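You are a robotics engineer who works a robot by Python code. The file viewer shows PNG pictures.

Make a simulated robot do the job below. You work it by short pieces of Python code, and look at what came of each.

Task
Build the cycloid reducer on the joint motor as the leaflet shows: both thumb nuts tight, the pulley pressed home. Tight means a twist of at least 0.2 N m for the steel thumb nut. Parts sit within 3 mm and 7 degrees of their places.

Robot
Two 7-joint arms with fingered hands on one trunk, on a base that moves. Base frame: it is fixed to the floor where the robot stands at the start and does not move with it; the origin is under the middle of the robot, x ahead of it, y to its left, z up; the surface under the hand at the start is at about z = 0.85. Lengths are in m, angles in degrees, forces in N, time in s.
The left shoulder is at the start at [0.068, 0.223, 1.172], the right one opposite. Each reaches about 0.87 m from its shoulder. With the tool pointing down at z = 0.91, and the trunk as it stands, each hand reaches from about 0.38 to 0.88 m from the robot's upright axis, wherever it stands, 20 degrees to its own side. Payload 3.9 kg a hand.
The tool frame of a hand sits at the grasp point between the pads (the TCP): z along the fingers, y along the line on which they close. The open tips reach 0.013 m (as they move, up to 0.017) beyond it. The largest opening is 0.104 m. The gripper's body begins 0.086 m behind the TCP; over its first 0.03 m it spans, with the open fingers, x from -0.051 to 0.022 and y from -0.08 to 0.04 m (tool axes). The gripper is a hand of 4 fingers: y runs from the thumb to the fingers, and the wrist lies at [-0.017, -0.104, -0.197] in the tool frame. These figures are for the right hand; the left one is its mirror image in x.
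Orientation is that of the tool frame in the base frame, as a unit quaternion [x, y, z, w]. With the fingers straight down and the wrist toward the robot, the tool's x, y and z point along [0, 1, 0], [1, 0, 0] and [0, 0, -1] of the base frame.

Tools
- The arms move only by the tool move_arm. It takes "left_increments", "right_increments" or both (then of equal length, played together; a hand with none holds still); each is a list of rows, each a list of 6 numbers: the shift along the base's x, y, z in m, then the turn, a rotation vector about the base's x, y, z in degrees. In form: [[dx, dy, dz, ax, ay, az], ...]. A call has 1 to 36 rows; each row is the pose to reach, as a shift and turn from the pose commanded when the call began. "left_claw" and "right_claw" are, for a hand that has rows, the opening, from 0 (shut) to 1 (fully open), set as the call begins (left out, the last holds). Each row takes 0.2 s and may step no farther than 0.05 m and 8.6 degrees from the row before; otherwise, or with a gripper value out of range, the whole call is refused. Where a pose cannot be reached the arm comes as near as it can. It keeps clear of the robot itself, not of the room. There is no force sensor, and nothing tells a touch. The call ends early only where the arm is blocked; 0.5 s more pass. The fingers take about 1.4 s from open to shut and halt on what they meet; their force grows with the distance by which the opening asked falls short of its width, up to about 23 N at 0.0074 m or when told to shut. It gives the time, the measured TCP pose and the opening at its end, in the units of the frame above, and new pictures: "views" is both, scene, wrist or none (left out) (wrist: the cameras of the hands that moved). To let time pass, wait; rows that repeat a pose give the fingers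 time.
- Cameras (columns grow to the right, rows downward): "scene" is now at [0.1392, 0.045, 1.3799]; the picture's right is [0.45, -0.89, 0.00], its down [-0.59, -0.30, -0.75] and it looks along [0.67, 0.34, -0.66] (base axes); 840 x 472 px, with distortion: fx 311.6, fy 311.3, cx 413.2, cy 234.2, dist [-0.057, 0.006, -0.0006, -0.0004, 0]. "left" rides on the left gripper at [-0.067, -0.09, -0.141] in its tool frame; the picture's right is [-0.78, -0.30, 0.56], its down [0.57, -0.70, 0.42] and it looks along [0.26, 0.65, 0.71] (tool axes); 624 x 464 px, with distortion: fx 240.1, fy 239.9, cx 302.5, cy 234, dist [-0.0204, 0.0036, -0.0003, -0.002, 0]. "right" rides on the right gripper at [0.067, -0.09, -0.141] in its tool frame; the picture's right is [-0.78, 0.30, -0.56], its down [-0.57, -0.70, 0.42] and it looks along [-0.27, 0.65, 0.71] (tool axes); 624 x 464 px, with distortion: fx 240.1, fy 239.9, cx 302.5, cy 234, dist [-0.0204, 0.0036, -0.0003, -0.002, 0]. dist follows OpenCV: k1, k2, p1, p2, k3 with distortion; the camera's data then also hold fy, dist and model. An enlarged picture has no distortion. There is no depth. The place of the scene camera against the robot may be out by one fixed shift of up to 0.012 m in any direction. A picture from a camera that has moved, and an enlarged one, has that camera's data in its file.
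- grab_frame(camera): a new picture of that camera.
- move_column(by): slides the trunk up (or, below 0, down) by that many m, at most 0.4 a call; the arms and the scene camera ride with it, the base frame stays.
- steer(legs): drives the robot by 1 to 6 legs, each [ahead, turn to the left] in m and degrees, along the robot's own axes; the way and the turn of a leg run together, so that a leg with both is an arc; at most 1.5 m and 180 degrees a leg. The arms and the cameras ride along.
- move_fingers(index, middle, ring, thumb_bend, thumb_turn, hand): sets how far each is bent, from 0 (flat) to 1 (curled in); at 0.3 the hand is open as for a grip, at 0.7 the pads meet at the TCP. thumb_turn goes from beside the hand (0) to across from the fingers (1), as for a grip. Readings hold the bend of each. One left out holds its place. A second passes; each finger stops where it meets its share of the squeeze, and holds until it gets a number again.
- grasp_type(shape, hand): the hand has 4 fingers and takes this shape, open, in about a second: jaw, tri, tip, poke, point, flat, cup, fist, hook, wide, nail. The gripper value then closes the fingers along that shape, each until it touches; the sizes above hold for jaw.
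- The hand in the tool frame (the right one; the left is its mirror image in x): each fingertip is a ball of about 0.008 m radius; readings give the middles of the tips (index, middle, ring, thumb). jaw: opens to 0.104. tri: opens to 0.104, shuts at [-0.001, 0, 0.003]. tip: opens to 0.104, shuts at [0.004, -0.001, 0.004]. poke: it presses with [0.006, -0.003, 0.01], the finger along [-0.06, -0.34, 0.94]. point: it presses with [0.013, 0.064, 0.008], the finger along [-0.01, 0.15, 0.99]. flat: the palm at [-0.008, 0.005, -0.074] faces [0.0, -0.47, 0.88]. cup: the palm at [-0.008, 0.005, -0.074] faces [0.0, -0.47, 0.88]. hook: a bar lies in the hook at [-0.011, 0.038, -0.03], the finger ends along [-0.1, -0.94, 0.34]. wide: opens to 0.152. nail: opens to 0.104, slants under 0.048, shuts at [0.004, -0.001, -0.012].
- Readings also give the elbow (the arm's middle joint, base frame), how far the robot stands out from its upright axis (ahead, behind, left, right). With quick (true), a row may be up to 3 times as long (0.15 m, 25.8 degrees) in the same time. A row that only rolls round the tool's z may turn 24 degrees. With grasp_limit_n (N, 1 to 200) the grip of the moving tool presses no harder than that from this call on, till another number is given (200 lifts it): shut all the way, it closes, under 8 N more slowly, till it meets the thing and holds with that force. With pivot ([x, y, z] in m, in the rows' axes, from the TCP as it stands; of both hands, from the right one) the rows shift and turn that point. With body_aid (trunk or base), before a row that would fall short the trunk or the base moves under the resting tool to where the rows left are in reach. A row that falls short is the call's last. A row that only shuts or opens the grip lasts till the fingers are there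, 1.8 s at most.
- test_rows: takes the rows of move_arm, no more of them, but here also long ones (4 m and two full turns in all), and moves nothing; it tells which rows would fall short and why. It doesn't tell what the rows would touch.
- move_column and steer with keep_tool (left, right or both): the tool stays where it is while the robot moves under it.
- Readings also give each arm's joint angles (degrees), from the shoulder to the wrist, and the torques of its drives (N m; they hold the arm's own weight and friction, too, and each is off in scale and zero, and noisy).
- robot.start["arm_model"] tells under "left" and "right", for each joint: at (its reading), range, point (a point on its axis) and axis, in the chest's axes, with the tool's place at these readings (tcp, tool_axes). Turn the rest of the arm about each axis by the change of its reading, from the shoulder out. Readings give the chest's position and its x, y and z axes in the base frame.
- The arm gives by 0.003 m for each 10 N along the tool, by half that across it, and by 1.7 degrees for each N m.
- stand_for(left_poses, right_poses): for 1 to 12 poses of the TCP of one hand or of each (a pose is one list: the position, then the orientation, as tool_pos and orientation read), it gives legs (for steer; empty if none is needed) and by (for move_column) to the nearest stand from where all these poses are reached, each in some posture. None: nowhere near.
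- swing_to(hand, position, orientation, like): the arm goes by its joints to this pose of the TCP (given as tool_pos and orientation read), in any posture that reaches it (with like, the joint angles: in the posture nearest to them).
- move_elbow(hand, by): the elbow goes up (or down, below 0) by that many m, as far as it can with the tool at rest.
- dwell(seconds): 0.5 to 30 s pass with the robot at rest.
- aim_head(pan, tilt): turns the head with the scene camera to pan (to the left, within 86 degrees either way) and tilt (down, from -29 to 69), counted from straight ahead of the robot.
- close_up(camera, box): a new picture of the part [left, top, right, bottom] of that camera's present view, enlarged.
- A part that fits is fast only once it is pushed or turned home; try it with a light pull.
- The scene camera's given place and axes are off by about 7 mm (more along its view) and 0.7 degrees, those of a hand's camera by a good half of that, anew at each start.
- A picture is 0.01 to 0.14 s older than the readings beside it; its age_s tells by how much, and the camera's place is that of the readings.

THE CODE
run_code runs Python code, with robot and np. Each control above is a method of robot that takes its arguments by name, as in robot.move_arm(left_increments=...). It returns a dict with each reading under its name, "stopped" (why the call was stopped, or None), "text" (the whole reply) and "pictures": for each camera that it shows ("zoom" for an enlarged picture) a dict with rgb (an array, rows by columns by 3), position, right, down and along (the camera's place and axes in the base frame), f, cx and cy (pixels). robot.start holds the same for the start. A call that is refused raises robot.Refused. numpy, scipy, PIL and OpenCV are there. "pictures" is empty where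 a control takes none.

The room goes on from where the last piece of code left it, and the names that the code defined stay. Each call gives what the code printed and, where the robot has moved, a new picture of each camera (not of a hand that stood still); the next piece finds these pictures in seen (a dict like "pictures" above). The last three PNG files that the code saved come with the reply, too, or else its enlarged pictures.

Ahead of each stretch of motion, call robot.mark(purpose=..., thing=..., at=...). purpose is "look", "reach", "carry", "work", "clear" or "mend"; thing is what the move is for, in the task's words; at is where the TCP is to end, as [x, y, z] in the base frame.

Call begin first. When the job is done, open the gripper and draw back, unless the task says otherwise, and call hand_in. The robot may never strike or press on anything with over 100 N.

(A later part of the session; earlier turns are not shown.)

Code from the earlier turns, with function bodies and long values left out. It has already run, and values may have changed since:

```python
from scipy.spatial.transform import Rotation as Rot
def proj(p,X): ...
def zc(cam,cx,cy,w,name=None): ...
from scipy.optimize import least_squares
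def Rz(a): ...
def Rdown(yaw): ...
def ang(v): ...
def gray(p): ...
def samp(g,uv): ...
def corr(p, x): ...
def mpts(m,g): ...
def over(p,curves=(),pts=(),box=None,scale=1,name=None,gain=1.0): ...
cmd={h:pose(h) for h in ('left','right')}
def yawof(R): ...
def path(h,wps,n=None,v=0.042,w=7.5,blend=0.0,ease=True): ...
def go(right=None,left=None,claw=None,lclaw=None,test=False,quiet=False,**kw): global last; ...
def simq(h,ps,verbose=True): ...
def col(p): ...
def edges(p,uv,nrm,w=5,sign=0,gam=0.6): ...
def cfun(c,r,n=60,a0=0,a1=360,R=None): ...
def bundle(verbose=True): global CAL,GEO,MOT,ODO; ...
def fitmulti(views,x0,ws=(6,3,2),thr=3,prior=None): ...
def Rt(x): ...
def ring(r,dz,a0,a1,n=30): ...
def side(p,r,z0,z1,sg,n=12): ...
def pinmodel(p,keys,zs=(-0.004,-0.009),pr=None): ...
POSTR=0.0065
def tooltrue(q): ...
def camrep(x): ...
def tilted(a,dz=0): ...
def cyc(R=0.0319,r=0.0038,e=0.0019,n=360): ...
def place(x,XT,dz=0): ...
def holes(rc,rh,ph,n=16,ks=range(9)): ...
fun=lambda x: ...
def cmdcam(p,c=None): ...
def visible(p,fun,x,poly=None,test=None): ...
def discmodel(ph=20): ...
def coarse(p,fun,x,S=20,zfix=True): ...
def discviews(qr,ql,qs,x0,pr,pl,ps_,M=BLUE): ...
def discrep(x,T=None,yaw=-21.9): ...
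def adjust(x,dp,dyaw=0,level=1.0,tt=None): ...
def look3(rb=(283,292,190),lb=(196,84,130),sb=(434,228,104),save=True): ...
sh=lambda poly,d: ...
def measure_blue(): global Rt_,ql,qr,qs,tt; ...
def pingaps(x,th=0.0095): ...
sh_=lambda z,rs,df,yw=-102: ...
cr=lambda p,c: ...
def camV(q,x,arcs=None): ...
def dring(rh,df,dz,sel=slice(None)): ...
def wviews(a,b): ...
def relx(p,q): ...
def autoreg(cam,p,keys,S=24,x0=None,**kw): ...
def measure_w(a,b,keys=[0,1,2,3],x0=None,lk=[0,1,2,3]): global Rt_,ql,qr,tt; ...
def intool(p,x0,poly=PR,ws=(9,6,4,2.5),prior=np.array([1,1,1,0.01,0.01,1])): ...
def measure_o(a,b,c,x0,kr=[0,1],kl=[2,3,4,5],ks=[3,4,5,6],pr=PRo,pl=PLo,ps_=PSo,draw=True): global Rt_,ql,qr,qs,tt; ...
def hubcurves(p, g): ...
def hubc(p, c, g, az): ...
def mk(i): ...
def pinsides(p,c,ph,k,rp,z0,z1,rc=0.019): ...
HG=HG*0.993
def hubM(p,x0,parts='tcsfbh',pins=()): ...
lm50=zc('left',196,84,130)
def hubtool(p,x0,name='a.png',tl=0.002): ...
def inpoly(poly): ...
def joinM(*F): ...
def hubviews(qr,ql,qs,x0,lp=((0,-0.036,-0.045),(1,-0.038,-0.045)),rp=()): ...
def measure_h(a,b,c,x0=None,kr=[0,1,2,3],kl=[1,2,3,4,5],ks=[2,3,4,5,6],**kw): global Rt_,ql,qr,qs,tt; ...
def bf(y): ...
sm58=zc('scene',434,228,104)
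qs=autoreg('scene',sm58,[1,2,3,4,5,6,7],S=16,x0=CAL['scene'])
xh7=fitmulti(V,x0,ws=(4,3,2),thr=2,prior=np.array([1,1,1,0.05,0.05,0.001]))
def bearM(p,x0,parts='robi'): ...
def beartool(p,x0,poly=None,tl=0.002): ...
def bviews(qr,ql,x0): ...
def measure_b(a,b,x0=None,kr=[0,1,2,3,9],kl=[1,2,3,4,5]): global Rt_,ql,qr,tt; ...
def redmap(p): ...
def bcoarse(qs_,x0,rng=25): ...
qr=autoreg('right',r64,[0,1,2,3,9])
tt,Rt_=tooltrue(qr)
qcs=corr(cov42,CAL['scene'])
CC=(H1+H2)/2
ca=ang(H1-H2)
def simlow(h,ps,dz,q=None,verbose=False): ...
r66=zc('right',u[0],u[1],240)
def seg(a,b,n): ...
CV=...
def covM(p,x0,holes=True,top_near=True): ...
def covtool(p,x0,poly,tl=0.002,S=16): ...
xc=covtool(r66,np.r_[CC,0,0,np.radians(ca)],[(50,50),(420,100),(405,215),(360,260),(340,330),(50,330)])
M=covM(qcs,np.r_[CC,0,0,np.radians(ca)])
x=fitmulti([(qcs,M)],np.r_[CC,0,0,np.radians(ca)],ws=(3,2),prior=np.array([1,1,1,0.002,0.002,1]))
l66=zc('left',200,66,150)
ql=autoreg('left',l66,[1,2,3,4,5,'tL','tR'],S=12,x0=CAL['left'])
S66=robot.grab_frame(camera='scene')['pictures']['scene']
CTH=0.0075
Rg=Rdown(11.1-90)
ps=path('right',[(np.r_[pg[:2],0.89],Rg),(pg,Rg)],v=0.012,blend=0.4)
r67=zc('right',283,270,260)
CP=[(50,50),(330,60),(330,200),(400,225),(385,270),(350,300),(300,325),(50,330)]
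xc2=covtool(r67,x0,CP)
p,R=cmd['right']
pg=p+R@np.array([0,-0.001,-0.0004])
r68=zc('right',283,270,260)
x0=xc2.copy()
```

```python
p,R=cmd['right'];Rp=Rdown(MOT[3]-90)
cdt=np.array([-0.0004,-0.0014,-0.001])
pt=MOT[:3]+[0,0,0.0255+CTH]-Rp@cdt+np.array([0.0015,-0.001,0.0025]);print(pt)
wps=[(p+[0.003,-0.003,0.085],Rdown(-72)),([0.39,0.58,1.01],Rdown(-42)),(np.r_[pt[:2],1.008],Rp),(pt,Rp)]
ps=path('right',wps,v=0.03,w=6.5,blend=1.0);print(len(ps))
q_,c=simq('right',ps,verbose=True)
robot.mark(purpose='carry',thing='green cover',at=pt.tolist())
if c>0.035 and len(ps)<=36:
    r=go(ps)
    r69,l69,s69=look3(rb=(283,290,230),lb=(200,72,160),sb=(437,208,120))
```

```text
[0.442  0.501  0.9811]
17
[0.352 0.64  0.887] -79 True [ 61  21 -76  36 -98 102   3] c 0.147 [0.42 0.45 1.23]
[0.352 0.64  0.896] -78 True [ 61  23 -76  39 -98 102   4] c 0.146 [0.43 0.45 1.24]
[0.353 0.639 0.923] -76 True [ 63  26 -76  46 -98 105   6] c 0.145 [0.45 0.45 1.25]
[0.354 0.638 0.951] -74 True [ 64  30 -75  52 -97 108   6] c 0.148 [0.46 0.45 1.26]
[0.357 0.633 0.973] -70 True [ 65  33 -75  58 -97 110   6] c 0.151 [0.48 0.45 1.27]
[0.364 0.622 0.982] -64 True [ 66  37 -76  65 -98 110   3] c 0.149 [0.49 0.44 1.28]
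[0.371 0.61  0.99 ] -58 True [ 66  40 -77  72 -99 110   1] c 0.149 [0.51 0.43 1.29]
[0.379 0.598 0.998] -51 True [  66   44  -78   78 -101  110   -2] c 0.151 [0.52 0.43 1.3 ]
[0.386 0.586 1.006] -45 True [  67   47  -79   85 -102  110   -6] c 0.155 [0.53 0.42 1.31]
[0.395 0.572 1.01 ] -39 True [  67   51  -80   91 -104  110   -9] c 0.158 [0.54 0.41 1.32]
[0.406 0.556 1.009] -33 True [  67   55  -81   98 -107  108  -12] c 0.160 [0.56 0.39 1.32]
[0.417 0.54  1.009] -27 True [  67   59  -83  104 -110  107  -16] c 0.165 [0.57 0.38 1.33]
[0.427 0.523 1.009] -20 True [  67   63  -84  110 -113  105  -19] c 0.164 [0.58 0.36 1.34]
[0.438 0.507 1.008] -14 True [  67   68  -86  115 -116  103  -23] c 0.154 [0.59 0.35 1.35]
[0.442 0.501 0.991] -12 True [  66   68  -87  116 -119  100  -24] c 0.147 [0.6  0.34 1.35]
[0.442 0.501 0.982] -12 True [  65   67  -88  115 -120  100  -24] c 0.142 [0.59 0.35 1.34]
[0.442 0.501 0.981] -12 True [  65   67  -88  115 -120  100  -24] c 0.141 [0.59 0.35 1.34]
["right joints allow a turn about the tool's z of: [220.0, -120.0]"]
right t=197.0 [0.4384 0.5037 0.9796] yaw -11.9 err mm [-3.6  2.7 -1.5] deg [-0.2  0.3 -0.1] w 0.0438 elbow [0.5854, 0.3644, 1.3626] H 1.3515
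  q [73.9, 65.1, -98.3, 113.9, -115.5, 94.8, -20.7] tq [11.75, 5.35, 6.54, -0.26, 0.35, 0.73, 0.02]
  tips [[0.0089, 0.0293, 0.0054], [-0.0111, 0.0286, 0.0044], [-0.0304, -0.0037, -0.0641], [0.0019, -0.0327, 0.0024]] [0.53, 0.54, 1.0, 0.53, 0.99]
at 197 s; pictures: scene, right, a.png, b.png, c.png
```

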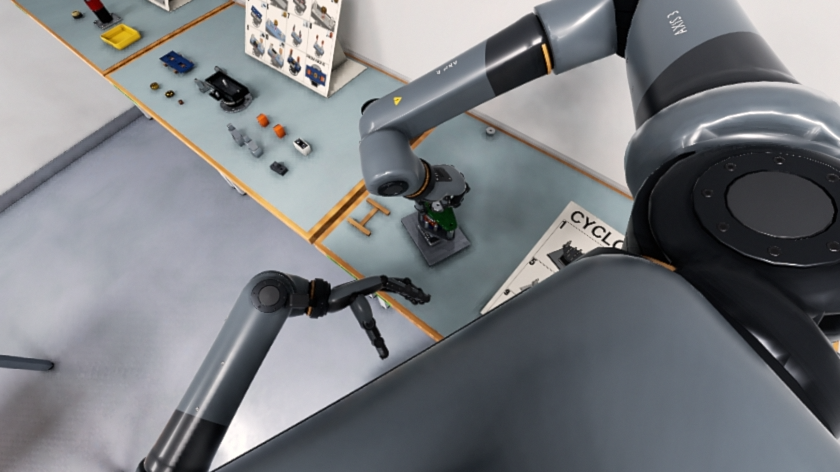

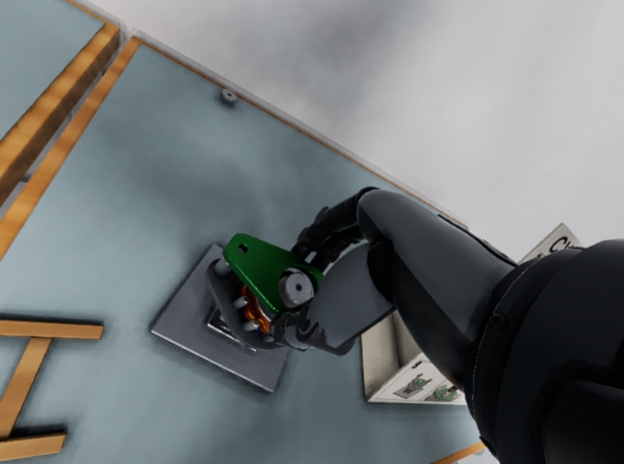

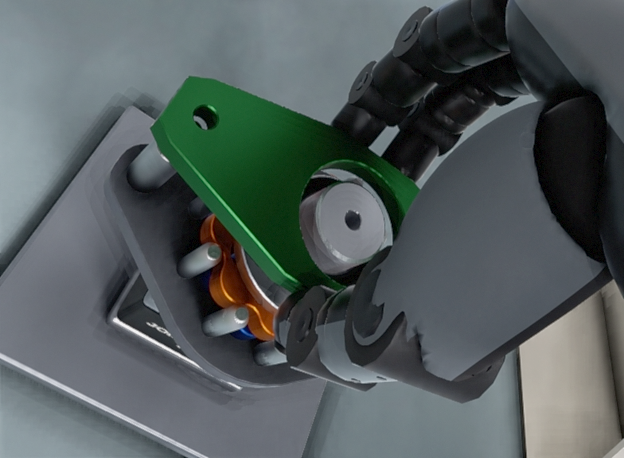

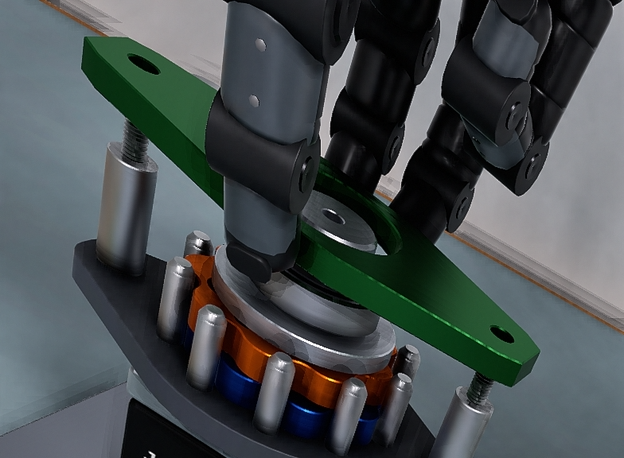

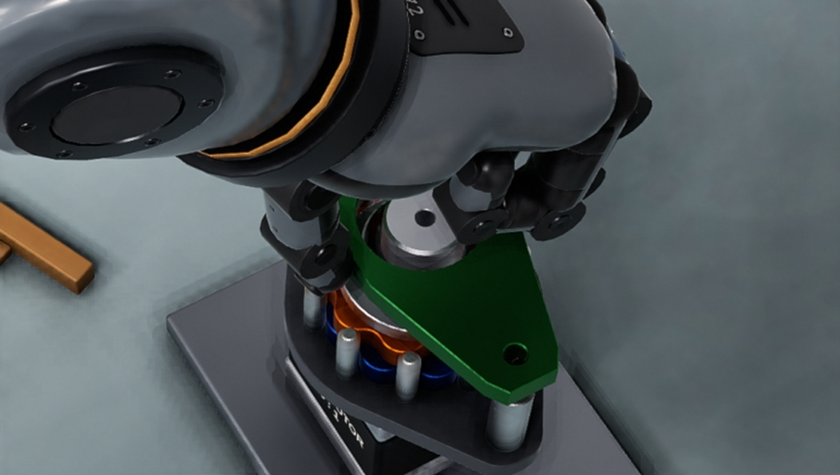

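```python
ql_=autoreg('left',l66,[1,2,3,4,5],S=12,x0=CAL['left']);P=mpts(MOT,GEO)
m50=autoreg('scene',sm58,[1,2,3,4,5,6,7],S=16,x0=CAL['scene']);l50=autoreg('left',lm50,[1,2,3,4,5],S=10,x0=CAL['left'])
def postM(p,k,y,z0=-0.003,z1=-0.02):
    a=[side(p,y[4],z0,z1,sg,14)(np.r_[P['t'+'LR'[k]]+np.r_[y[2*k:2*k+2],0],0,0]) for sg in (1,-1)];return np.vstack([b[0] for b in a]),np.vstack([b[1] for b in a])
V=[(p_,(lambda p_,k:lambda y:postM(p_,k,y,z1=-0.015))(p_,k)) for p_ in (l50,m50,ql_) for k in (0,1)]
y=fitmulti(V,[0,0,0,0,0.0065],ws=(5,3,2),thr=2);print(y*1000,POSTR)
POSTR=y[4];PO=y[:4].reshape(2,2)
def regcam(cam,p,keys,extra=(),S=16,x0=None,zs=(-0.004,-0.009),quiet=False):
    x0=CAL[cam] if x0 is None else x0
    q=corr(p,x0);L=[pinmodel(q,keys,zs)] if len(keys) else []
    for e in extra:L.append(e(q))
    X=np.vstack([l[0] for l in L]);T=np.vstack([l[1] for l in L]);g=gray(p)**0.6
    def geo(q):
        uv=proj(q,X);t=proj(q,X+T*1e-4)-uv;t/=np.linalg.norm(t,axis=1)[:,None];return uv,np.stack([-t[:,1],t[:,0]],1)
    uv,nr=geo(q);d=np.arange(-S,S+1,1.0);G=np.stack(np.meshgrid(d,d),-1).reshape(-1,1,2)
    sc=np.sqrt(np.abs(samp(g,G+uv+nr)-samp(g,G+uv-nr))).mean(1);sh=G[sc.argmax(),0]
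    w=np.array([0.001]*3+[0.002]*3)
    x=least_squares(lambda x:np.r_[(proj(corr(p,x),X[::7])-uv[::7]-sh).ravel()/3,(x-x0)/w],x0,x_scale=1e-3).x
    for ww in (2.5,1.5):
        uv,nr=geo(corr(p,x));E,st=edges(p,uv,nr,ww);ok=st>3
        f=lambda y:((proj(corr(p,y),X)-E)*nr).sum(1)[ok]
        x=least_squares(lambda y:np.r_[f(y),(y-x0)/w*1.0],x,x_scale=1e-3,loss='soft_l1',f_scale=0.6).x
    if not quiet:print(cam,'shift',sh,'dx',((x-CAL[cam])*1000).round(1),'n',ok.sum(),'med',np.median(np.abs(f(x))).round(2))
    col(p);q=corr(p,x);q['regX']=X;return q
post=lambda k,z0=-0.003,z1=-0.02:(lambda q:postM(q,k,np.r_[PO.ravel(),POSTR],z0,z1))
def bosstop(a0=0,a1=360): return lambda q:ring(HG[0],0,a0,a1,30)(np.r_[xh7[:3],0,0])
def measure_c(a,b,c,x0=None,kr=[1,2],kl=[1,2,3,4,5],ks=[3,4],dl=0,ds=0):
    global qr,ql,qs,tt,Rt_
    qr=regcam('right',a,kr,[post(0,-0.008,-0.022),bosstop(-60,140)]);ql=regcam('left',b,kl,[post(0),post(1,-0.003,-0.012)]);qs=regcam('scene',c,ks,[post(1,-0.012,-0.022),bosstop(170,280)])
    tt,Rt_=tooltrue(qr);print('tool true - cmd',((tt-cmd['right'][0])*1000).round(1))
    if x0 is None: x0=np.r_[tt+Rt_@cdt,0,0,np.radians(yawof(Rt_)+90)]
    V=[(qr,visible(qr,covM(qr,x0),x0,[(100,50),(325,60),(335,150),(415,180),(400,225),(350,275),(275,290),(100,290)]))]
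    V+=[(ql,visible(ql,covM(ql,x0),x0,[(u,v+dl) for u,v in poly])) for poly in ([(40,0),(215,20),(200,190),(40,190)],[(320,215),(375,200),(560,300),(560,420),(300,280)])]
    V.append((qs,visible(qs,covM(qs,x0),x0,[(u,v+ds) for u,v in [(360,260),(460,250),(530,245),(590,350),(540,430),(355,300)]])))
    x=fitmulti(V,x0,ws=(8,5,3,2),thr=2,prior=np.array([1,1,1,0.05,0.05,0.2]))
    Q=Rt(x)@Rz(np.degrees(x[5]));P=mpts(MOT,GEO)
    print('top',((x[:3]-MOT[:3])*1000).round(2),'tilt',np.degrees(x[3:5]).round(2),'yaw err %.2f'%(np.degrees(x[5])-MOT[3]),'in tool',(Rt_.T@(x[:3]-tt)*1000).round(2))
    for k,s in ((0,1),(1,-1)):print(' hole bottom - post top',((x[:3]+Q@[s*0.0528,0,-CTH]-P['t'+'LR'[k]]-np.r_[PO[k],0])*1000).round(2))
    for q,nm in ((qr,'a.png'),(ql,'b.png'),(qs,'c.png')):
        over(q,[v[1](x)[0] for v in V if v[0] is q]+[(q['regX'],2)],scale=1.5,name=nm,gain=1.5)
    return x
xc4=measure_c(r69,l69,s69)
```

```text
left shift [3. 5.] dx [-0.6 -1.1 -0.   0.1 -1.4  1.8] n 149 med 0.18
scene shift [0. 0.] dx [ 0.3 -0.1  1.1 -0.2 -0.2  0.2] n 210 med 0.3
left shift [4. 6.] dx [-1.  -1.1 -0.2 -0.4 -0.6  2.6] n 150 med 0.16
fit [(28, 0.07), (28, 0.08), (28, 0.15), (28, 0.43), (28, 0.26), (12, 0.21)] sd [0.14 0.06 0.15 0.04 0.02]
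[ 0.1439  0.1565  0.0291 -0.0683  5.9124] 0.0065
right shift [-1. -1.] dx [0.4 0.7 0.8 0.1 0.3 4.7] n 112 med 0.44
left shift [3. 5.] dx [-0.8 -0.7 -0.3  0.4 -0.5  2.9] n 204 med 0.14
scene shift [0. 0.] dx [-0.  -0.2  0.6 -0.4  0.4 -6. ] n 118 med 0.4
tool true - cmd [-4.3  1.2 -3. ]
fit [(136, 0.42), (80, 0.75), (141, 0.92), (131, 0.35)] sd [0.05 0.05 0.05 1.12 2.35 1.23]
top [-2.34  0.14 30.6 ] tilt [ 0.6  -0.35] yaw err -0.61 in tool [-0.33 -0.96  0.86]
 hole bottom - post top [-1.89 -0.05 16.07]
 hole bottom - post top [-2.87  0.4  14.85]
at 197 s; pictures: a.png, b.png, c.png
```

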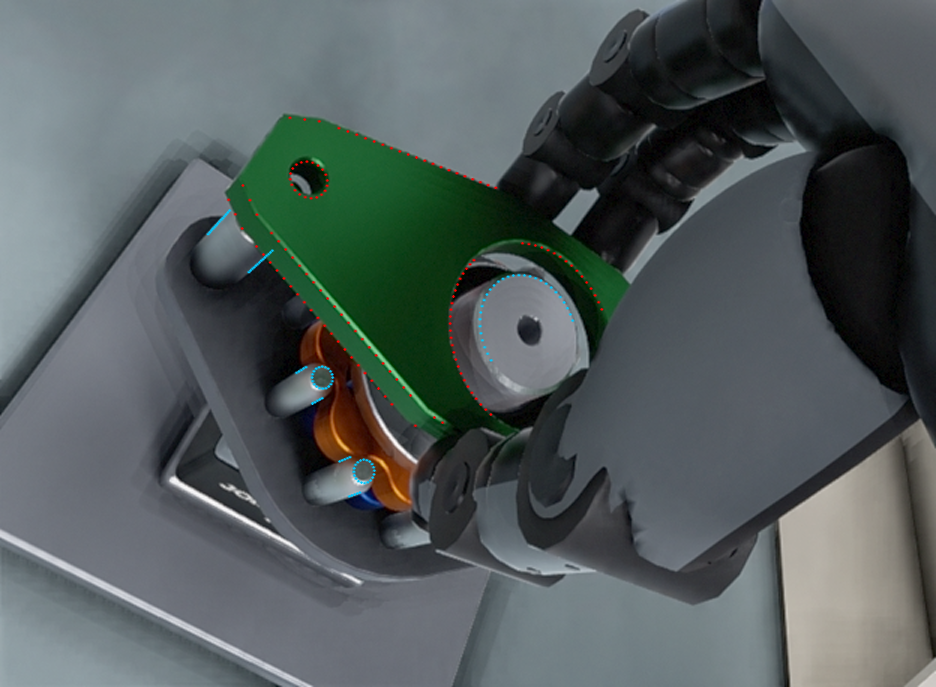

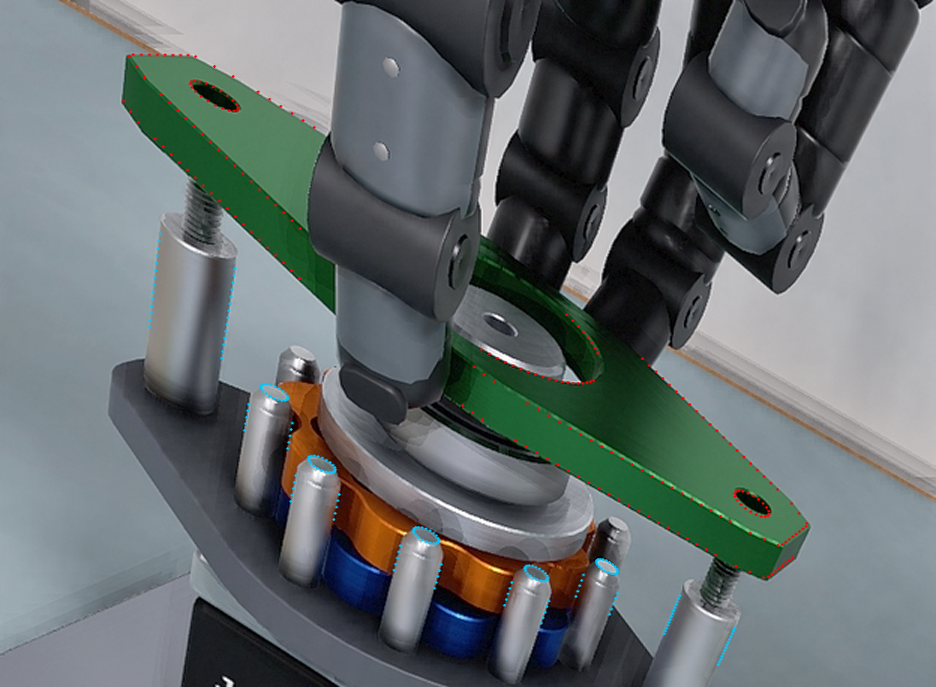

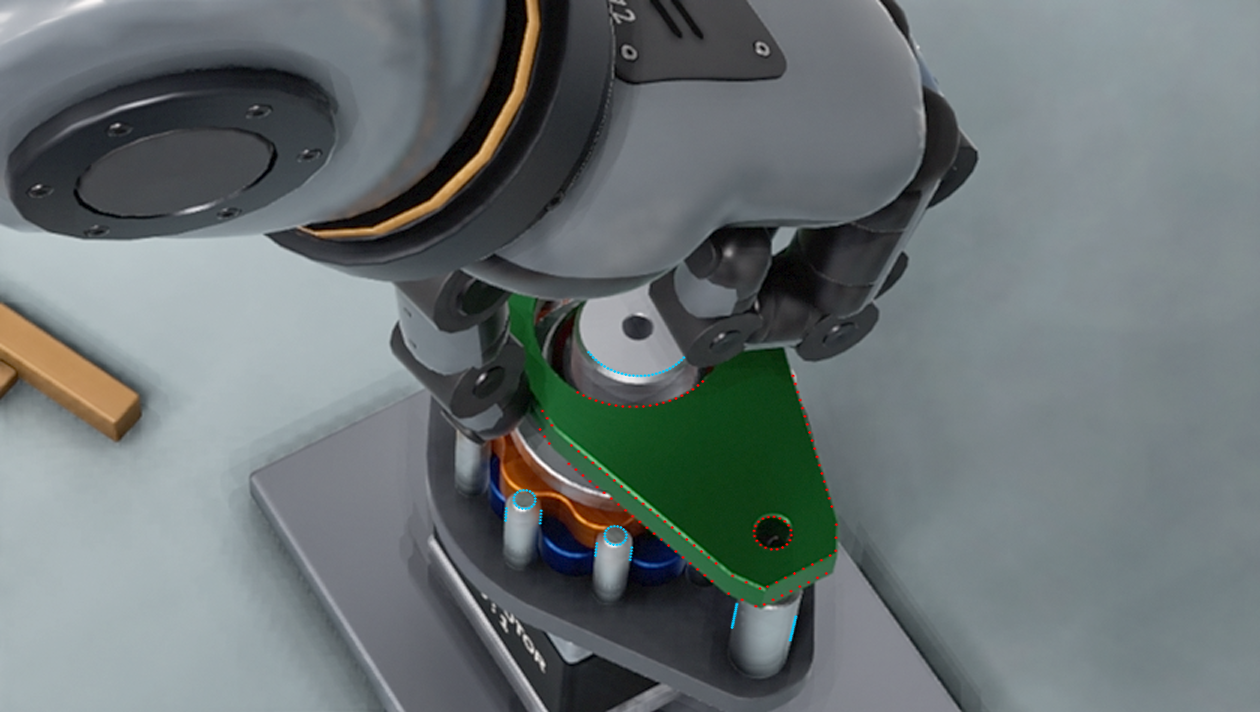

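```python
CTH=0.0071;cdt=np.array([-0.0003,-0.001,0.0006])
x=xc4;p1,R1=adjust(x,[0.0020,-0.0002,-0.0013],dyaw=0.55,level=0.9,tt=tt);p0,R0_=cmd['right']
robot.mark(purpose='carry',thing='green cover',at=p1.tolist())
r=go([(p1+[0,0,0.001],R1),(p1,R1)])
r70,l70,s70=look3(rb=(283,290,230),lb=(200,72,160),sb=(437,208,120),save=False)
xc5=measure_c(r70,l70,s70)
```

```text
["right joints allow a turn about the tool's z of: [220.0, -120.0]"]
right t=197.8 [0.4417 0.5037 0.9773] yaw -11.4 err mm [-2.3  2.8 -2.5] deg [ 0.   0.1 -0. ] w 0.0438 elbow [0.5842, 0.3617, 1.3657] H 1.3515
  q [73.8, 65.6, -98.4, 113.7, -115.6, 94.2, -22.0] tq [12.17, 4.96, 6.36, 0.03, 0.44, 0.85, 0.16]
  tips [[0.0089, 0.0293, 0.0054], [-0.0111, 0.0286, 0.0044], [-0.0304, -0.0037, -0.0641], [0.0019, -0.0327, 0.0024]] [0.53, 0.53, 1.0, 0.53, 1.0]
right shift [1. 1.] dx [-0.   0.2  0.7  0.1 -0.   6.7] n 117 med 0.42
left shift [-2.  1.] dx [-0.7 -0.7  1.6 -0.2 -0.4  4.5] n 206 med 0.15
scene shift [0. 0.] dx [-0.  -0.2  0.6 -0.4  0.3 -5.5] n 117 med 0.34
tool true - cmd [-3.3  1.8 -3.2]
fit [(139, 0.53), (79, 0.65), (151, 0.96), (129, 0.49)] sd [0.06 0.05 0.05 1.07 2.25 1.36]
top [ 0.34  0.71 29.58] tilt [ 0.53 -0.16] yaw err -0.17 in tool [-0.31 -1.23  0.44]
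 hole bottom - post top [ 0.38  0.59 15.35]
 hole bottom - post top [ 0.18  0.87 14.33]
at 198 s; pictures: scene, a.png, b.png, c.png
```

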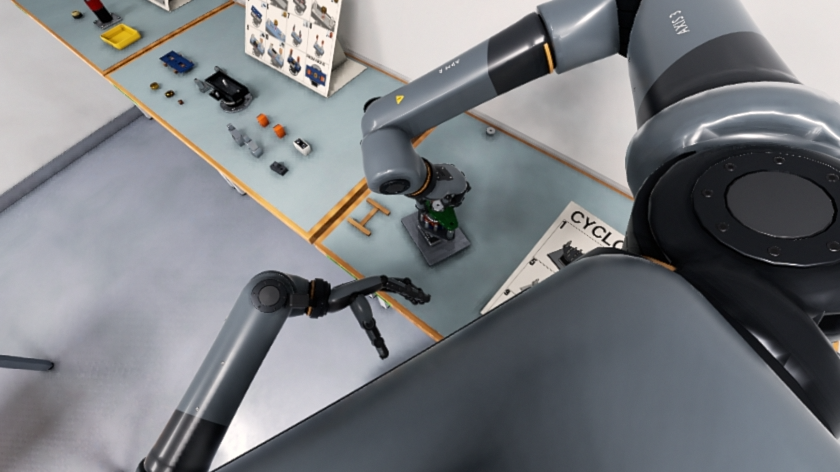

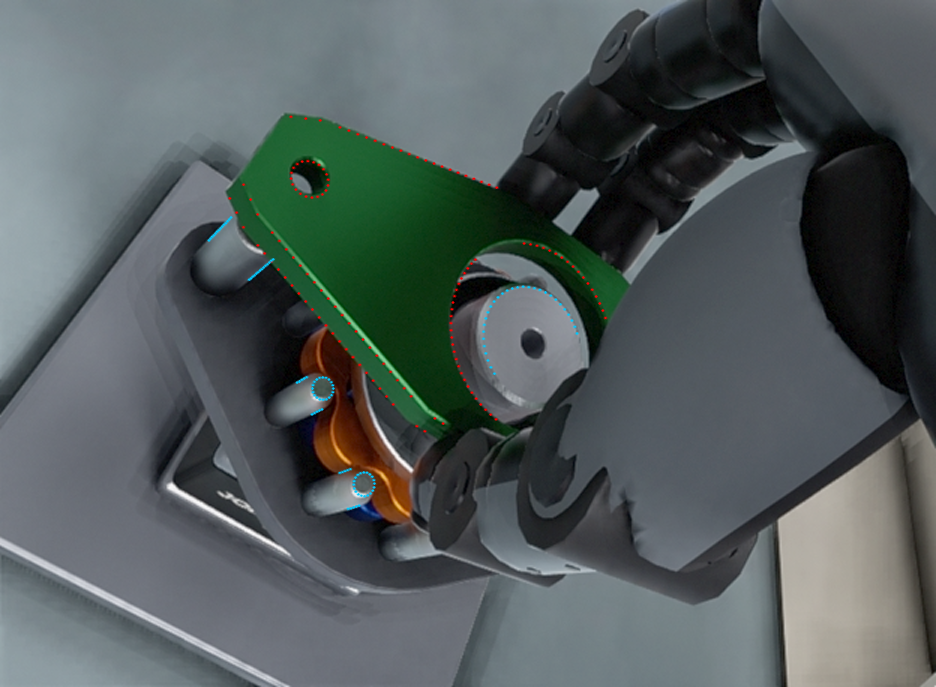

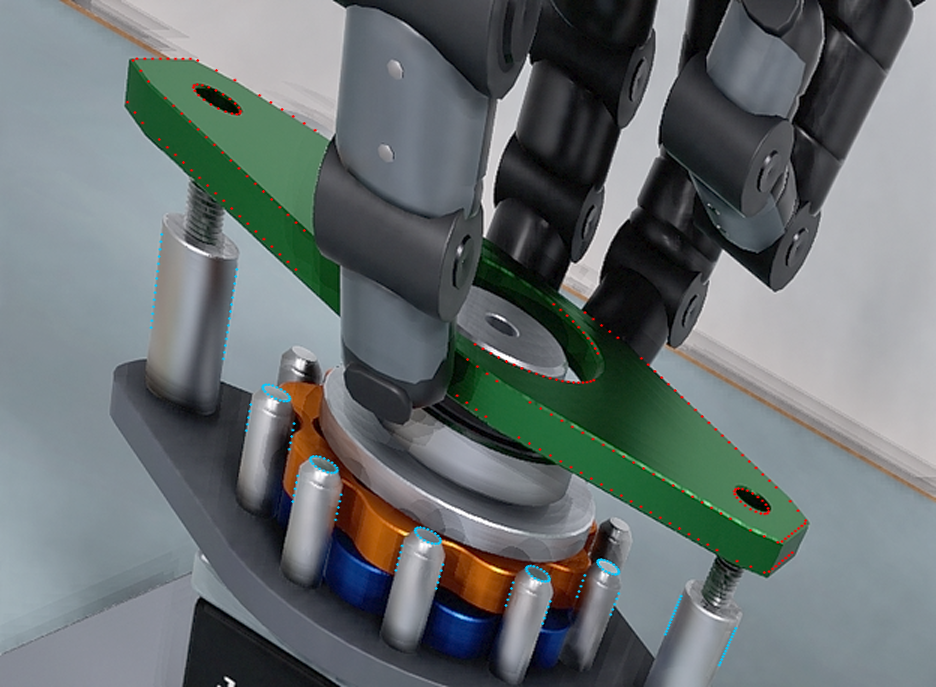

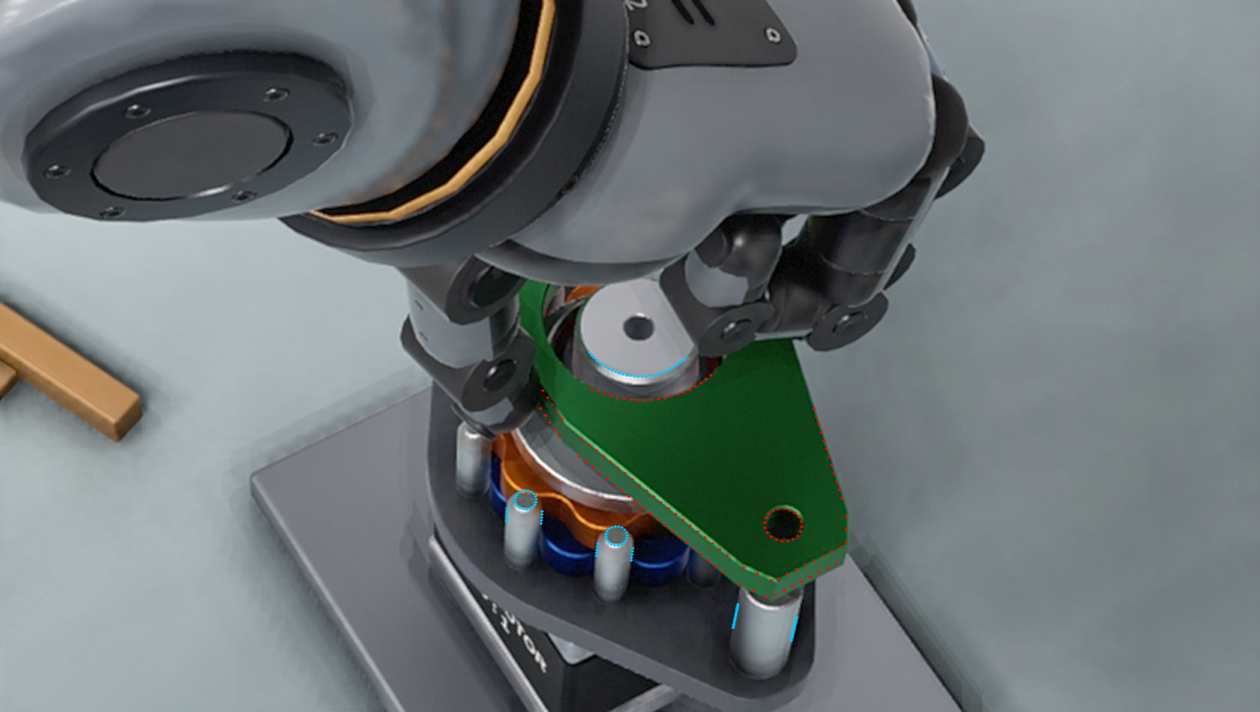

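```python
p,R=cmd['right'];R1=Rot.from_rotvec([-0.006,0,0]).as_matrix()@R;d=np.array([-0.0003,-0.0007,0]);p2=p+d+[0,0,-0.0062]
robot.mark(purpose='carry',thing='green cover',at=p2.tolist())
r=go([(p+d+[0,0,-z],R1) for z in (0.0005,0.002,0.004,0.0062)])
r71,l71,s71=look3(rb=(283,290,230),lb=(200,72,160),sb=(437,208,120),save=False)
xc6=measure_c(r71,l71,s71,dl=18,ds=5)
```

```text
["right joints allow a turn about the tool's z of: [220.0, -120.0]"]
right t=198.9 [0.4412 0.5017 0.9719] yaw -11.4 err mm [-2.5  1.5 -1.7] deg [ 0.4  0.1 -0.1] w 0.0435 elbow [0.5828, 0.3648, 1.3603] H 1.3516
  q [73.2, 65.2, -98.7, 113.4, -116.2, 93.7, -21.5] tq [10.94, 5.62, 5.14, 0.3, 0.61, 1.18, 0.02]
  tips [[0.0089, 0.0293, 0.0054], [-0.0111, 0.0286, 0.0044], [-0.0304, -0.0037, -0.0641], [0.0019, -0.0327, 0.0024]] [0.53, 0.54, 1.0, 0.52, 1.0]
right shift [ 3. -1.] dx [-0.5  0.8  1.3  0.1 -1.3  5.3] n 110 med 0.3
left shift [-2.  1.] dx [-0.7 -0.6  1.1 -0.7  0.   5. ] n 205 med 0.2
scene shift [0. 0.] dx [-0.1 -0.2  0.2 -0.6  0.3 -4.4] n 118 med 0.35
tool true - cmd [-3.3  0.8 -3.7]
fit [(139, 0.47), (75, 0.8), (156, 0.58), (145, 0.63)] sd [0.06 0.06 0.06 1.17 2.32 1.24]
top [-0.62 -0.75 23.78] tilt [ 0.3  -0.03] yaw err 0.52 in tool [-0.15 -1.97 -0.44]
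 hole bottom - post top [-1.22 -0.77  9.32]
 hole bottom - post top [-0.18 -0.75  8.76]
at 199 s; pictures: scene, right, a.png, b.png, c.png
```

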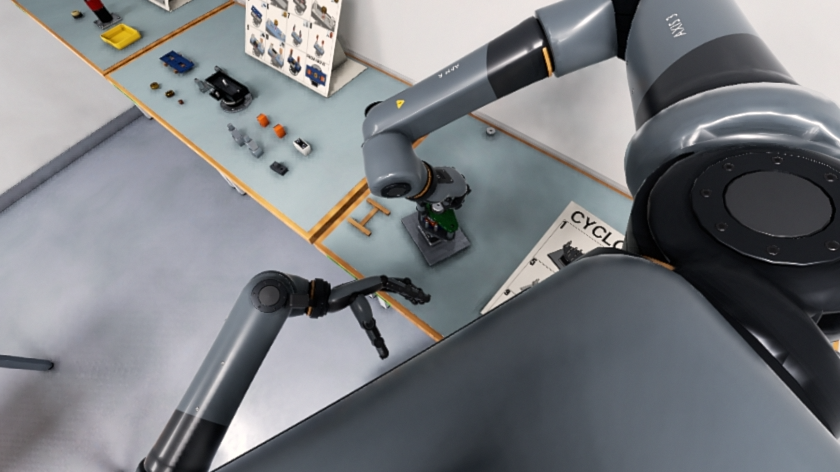

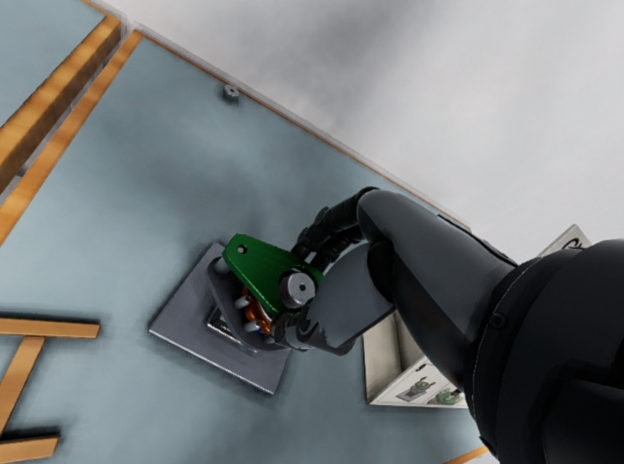

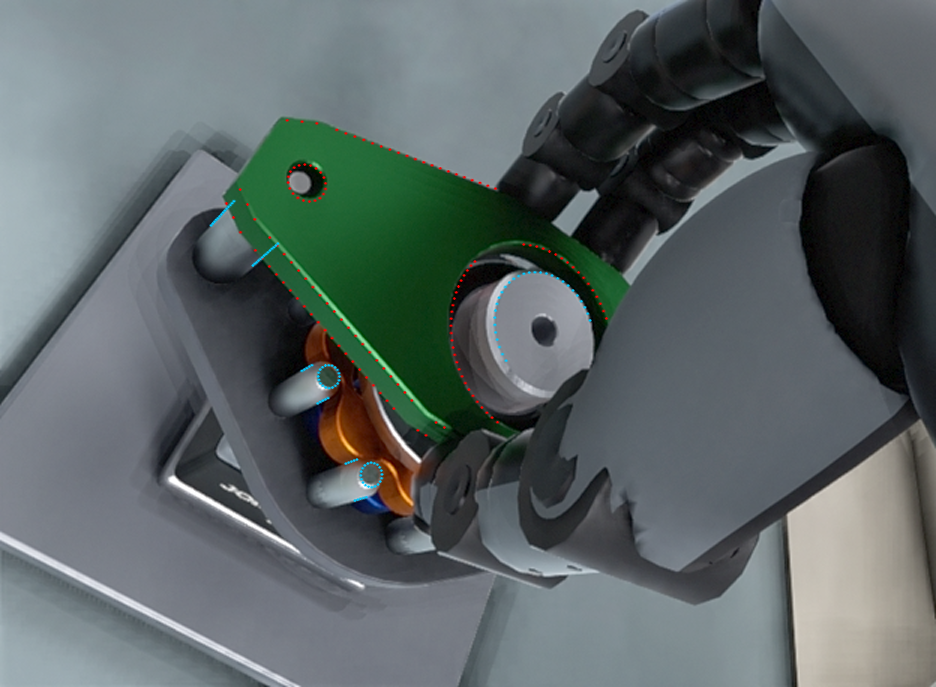

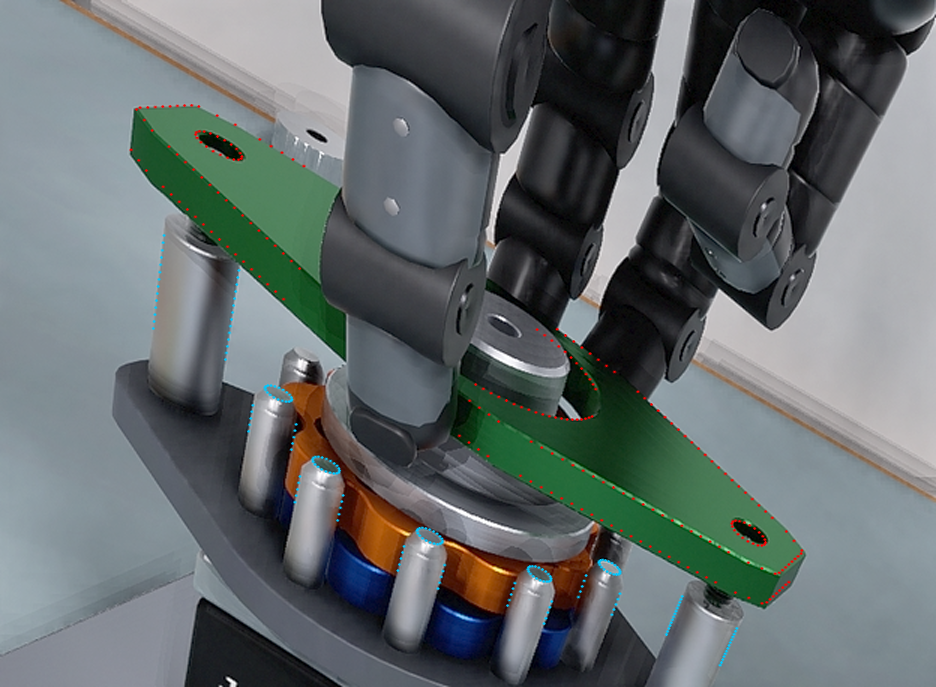

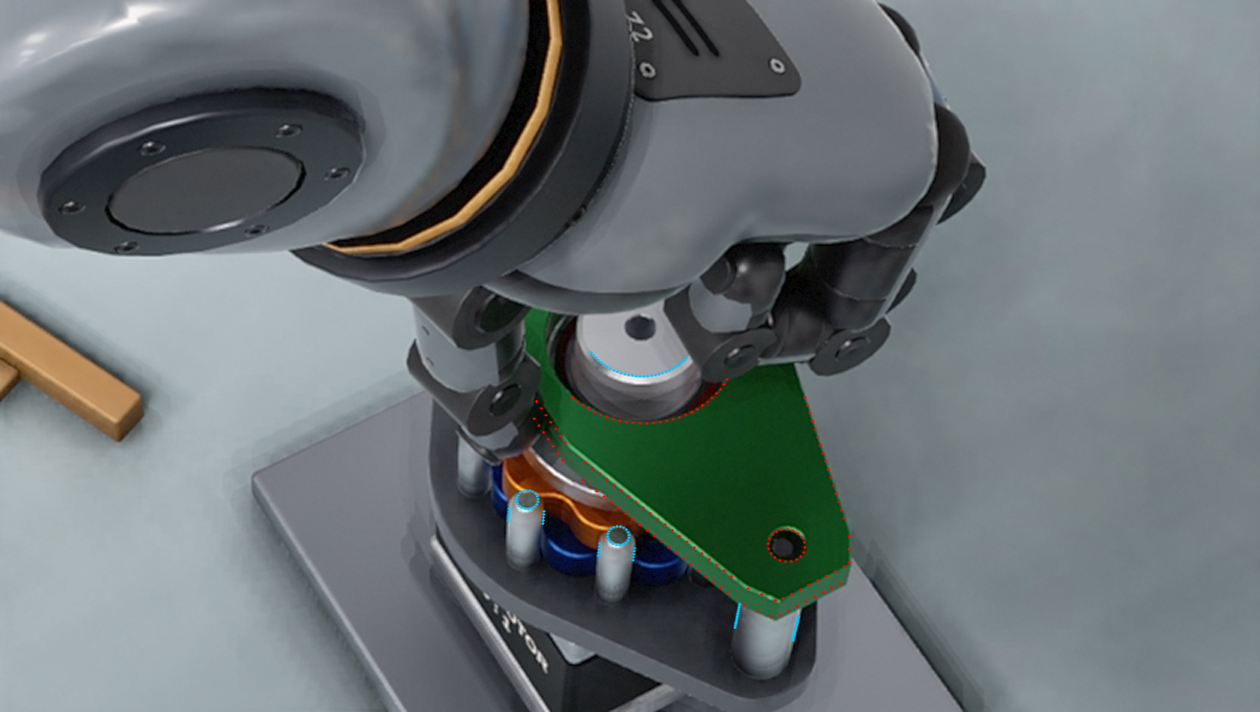

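```python
p,R=cmd['right'];R1=Rz(-0.3)@R;d=np.array([0.0004,0.0006,0]);p2=p+d+[0,0,-0.009]
robot.mark(purpose='carry',thing='green cover',at=p2.tolist())
r=go([(p+d+[0,0,-z],R1) for z in (0.0008,0.0025,0.0045,0.007,0.009)])
r72,l72,s72=look3(rb=(283,290,230),lb=(200,72,160),sb=(437,208,120),save=False)
cdt=np.array([-0.0002,-0.0017,-0.0004])
xc7=measure_c(r72,l72,s72,dl=45,ds=18)
```

```text
["right joints allow a turn about the tool's z of: [220.0, -130.0]"]
right t=200.2 [0.4417 0.5034 0.9631] yaw -11.4 err mm [-2.4  2.6 -1.5] deg [0.2 0.2 0.2] w 0.0432 elbow [0.5826, 0.3687, 1.3546] H 1.352
  q [72.5, 64.2, -98.9, 111.9, -116.7, 93.1, -21.6] tq [12.16, 6.03, 6.18, -1.15, -0.22, 0.83, 0.13]
  tips [[0.0089, 0.0293, 0.0054], [-0.0111, 0.0286, 0.0044], [-0.0304, -0.0037, -0.0641], [-0.0002, -0.0325, 0.0036]] [0.54, 0.54, 1.0, 0.52, 1.0]
right shift [1. 0.] dx [-0.2  0.4  1.5  0.  -0.1  5.7] n 93 med 0.31
left shift [-4.  9.] dx [ 0.3 -2.3  0.2 -0.1  0.9  2.8] n 198 med 0.26
scene shift [-1.  6.] dx [ 0.  -1.5 -1.5 -0.6  0.2 -4.7] n 113 med 0.61
tool true - cmd [-2.9  1.8 -2.6]
fit [(134, 1.15), (80, 0.56), (121, 0.58), (137, 0.97)] sd [0.07 0.06 0.05 1.14 2.19 1.68]
top [-0.47  0.1  18.45] tilt [0.38 0.78] yaw err 1.05 in tool [-1.1  -2.52 -3.08]
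 hole bottom - post top [-1.66  0.19  3.92]
 hole bottom - post top [0.35 0.02 3.51]
at 200 s; pictures: scene, right, a.png, b.png, c.png
```

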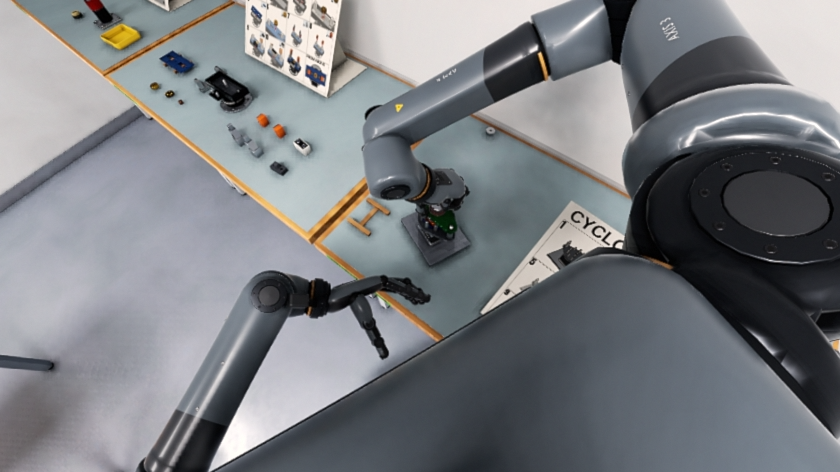

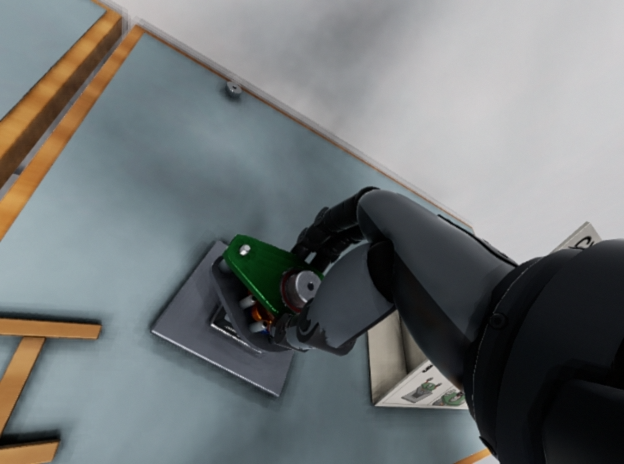

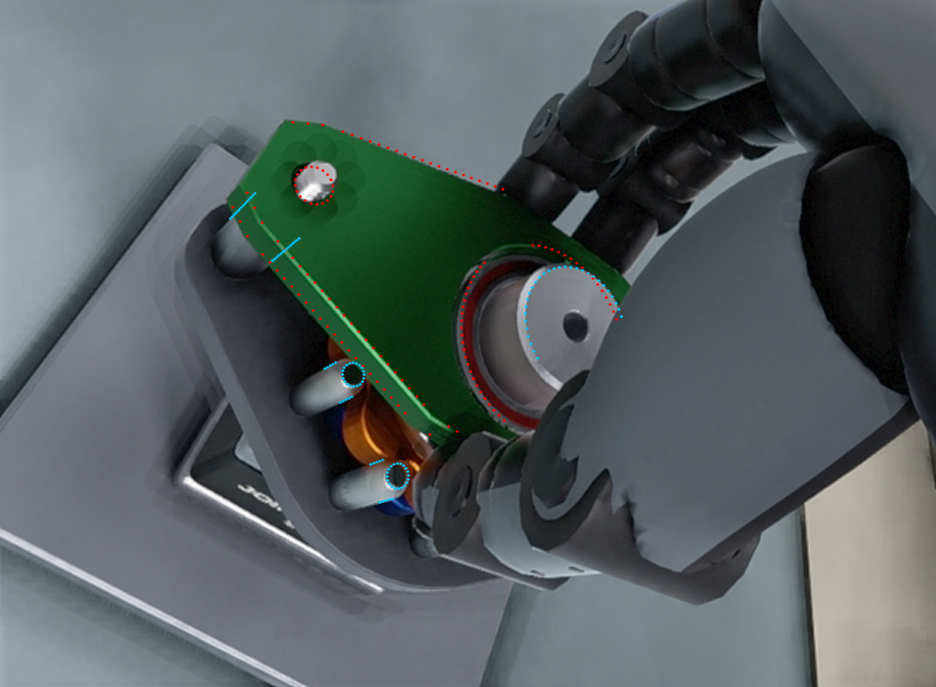

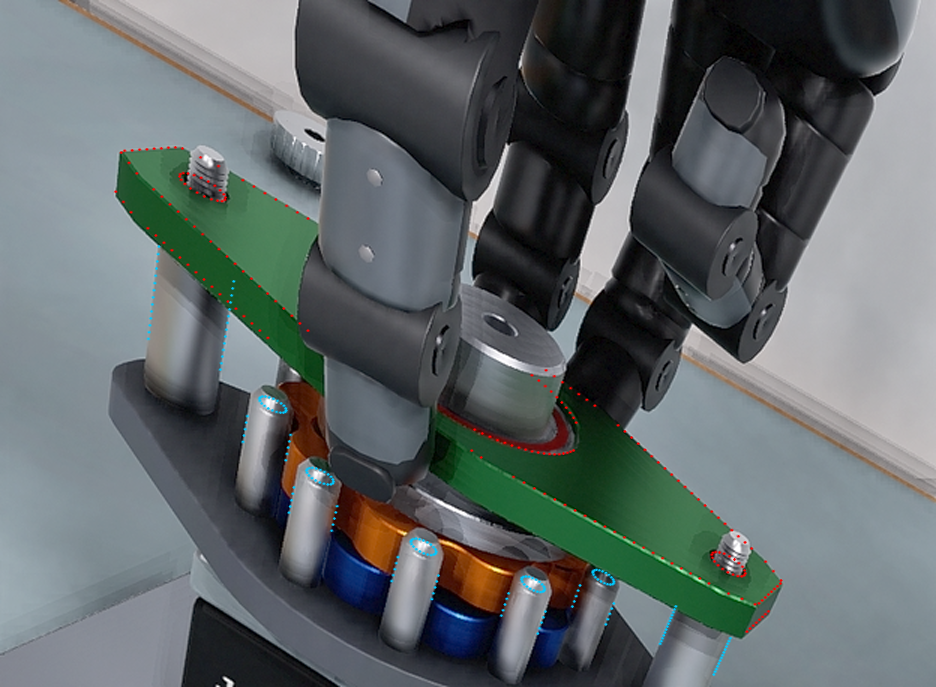

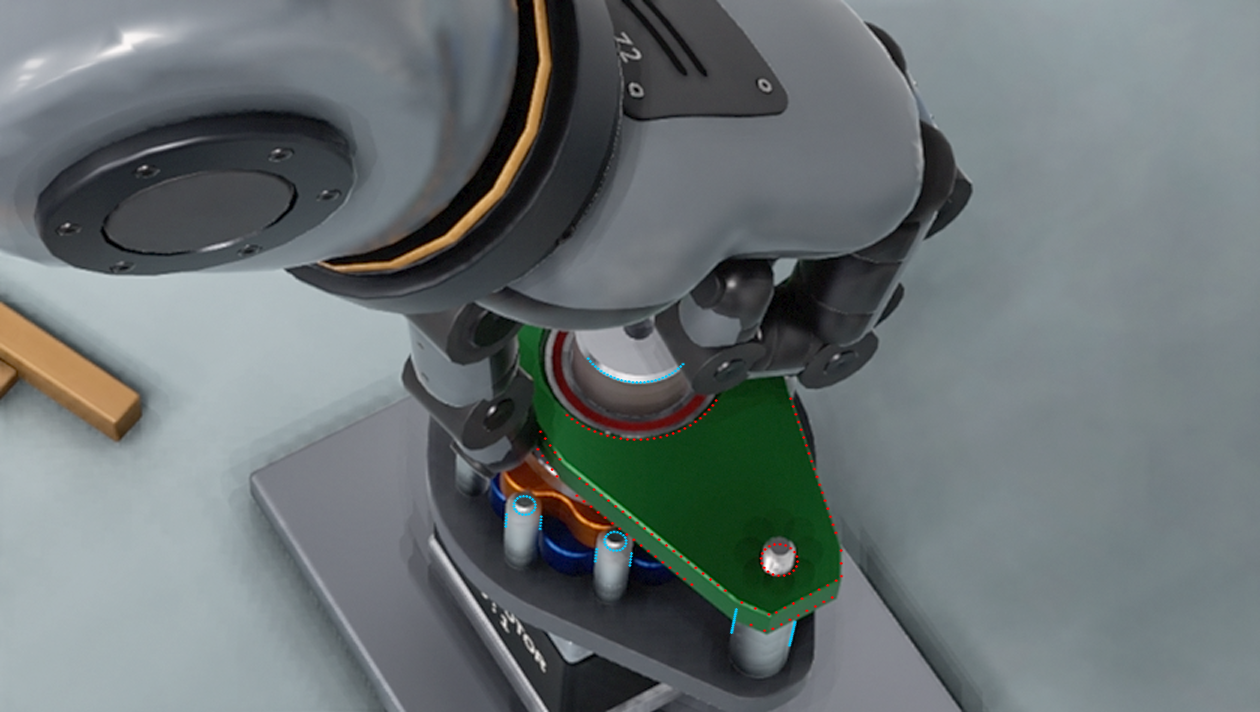

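```python
GL=regcam('left',l69,[1,2,3,4,5],[post(0),post(1,-0.003,-0.012)]);GS=regcam('scene',s70,[3,4],[post(1,-0.012,-0.022),bosstop(170,280)])
def measure_c2(a,b,c,x0=None,dl=45,ds=18):
    global qr,ql,qs,tt,Rt_
    qr=regcam('right',a,[1,2],[post(0,-0.016,-0.024),bosstop(-60,140)],S=6);ql=regcam('left',b,[1,2,3,4,5],[post(0,-0.012,-0.022),bosstop(-60,30)],S=2,x0=relx(b,GL));qs=regcam('scene',c,[3,4],[post(1,-0.014,-0.022),bosstop(170,280)],S=2,x0=relx(c,GS))
    tt,Rt_=tooltrue(qr);print('tool true - cmd',((tt-cmd['right'][0])*1000).round(1))
    if x0 is None: x0=np.r_[tt+Rt_@cdt,0,0,np.radians(MOT[3])]
    V=[(qr,visible(qr,covM(qr,x0,False),x0,[(100,50),(325,60),(335,150),(415,180),(400,225),(350,275),(275,290),(100,290)]))]
    V+=[(ql,visible(ql,covM(ql,x0,False),x0,[(u,v+dl) for u,v in poly])) for poly in ([(40,0),(215,20),(200,190),(40,190)],[(320,215),(375,200),(560,300),(560,420),(300,280)])]
    V.append((qs,visible(qs,covM(qs,x0,False),x0,[(u,v+ds) for u,v in [(360,260),(460,250),(530,245),(590,350),(540,430),(355,300)]])))
    x=fitmulti(V,x0,ws=(6,4,3,2),thr=2,prior=np.array([1,1,1,0.05,0.05,0.2]))
    Q=Rt(x)@Rz(np.degrees(x[5]));P=mpts(MOT,GEO)
    print('top',((x[:3]-MOT[:3])*1000).round(2),'tilt',np.degrees(x[3:5]).round(2),'yaw err %.2f'%(np.degrees(x[5])-MOT[3]),'in tool',(Rt_.T@(x[:3]-tt)*1000).round(2))
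    for k,s in ((0,1),(1,-1)):print(' hole bottom - post top',((x[:3]+Q@[s*0.0528,0,-CTH]-P['t'+'LR'[k]]-np.r_[PO[k],0])*1000).round(2))
    for q,nm in ((qr,'a.png'),(ql,'b.png'),(qs,'c.png')):
        over(q,[v[1](x)[0] for v in V if v[0] is q]+[(q['regX'],2)],scale=1.5,name=nm,gain=1.5)
    return x
xc7=measure_c2(r72,l72,s72)
```

```text
left shift [3. 5.] dx [-0.8 -0.7 -0.3  0.4 -0.5  2.9] n 204 med 0.14
scene shift [0. 0.] dx [-0.  -0.2  0.6 -0.4  0.3 -5.5] n 117 med 0.34
right shift [1. 0.] dx [-0.2  0.4  1.6  0.  -0.1  5.9] n 98 med 0.3
left shift [0. 0.] dx [-0.3 -1.7  2.7 -1.4 -2.9  2.4] n 194 med 0.18
scene shift [ 0. -1.] dx [ 0.  -0.7  1.7 -1.1  0.4 -6.2] n 108 med 0.41
tool true - cmd [-2.8  1.8 -2.7]
fit [(75, 0.29), (61, 0.78), (98, 0.47), (95, 0.55)] sd [0.07 0.07 0.06 1.29 2.54 1.4 ]
top [-0.08 -0.   15.6 ] tilt [0.45 0.02] yaw err 0.48 in tool [-1.08 -2.13 -0.27]
 hole bottom - post top [-0.66 -0.    1.27]
 hole bottom - post top [0.31 0.03 0.46]
at 200 s; pictures: a.png, b.png, c.png
```

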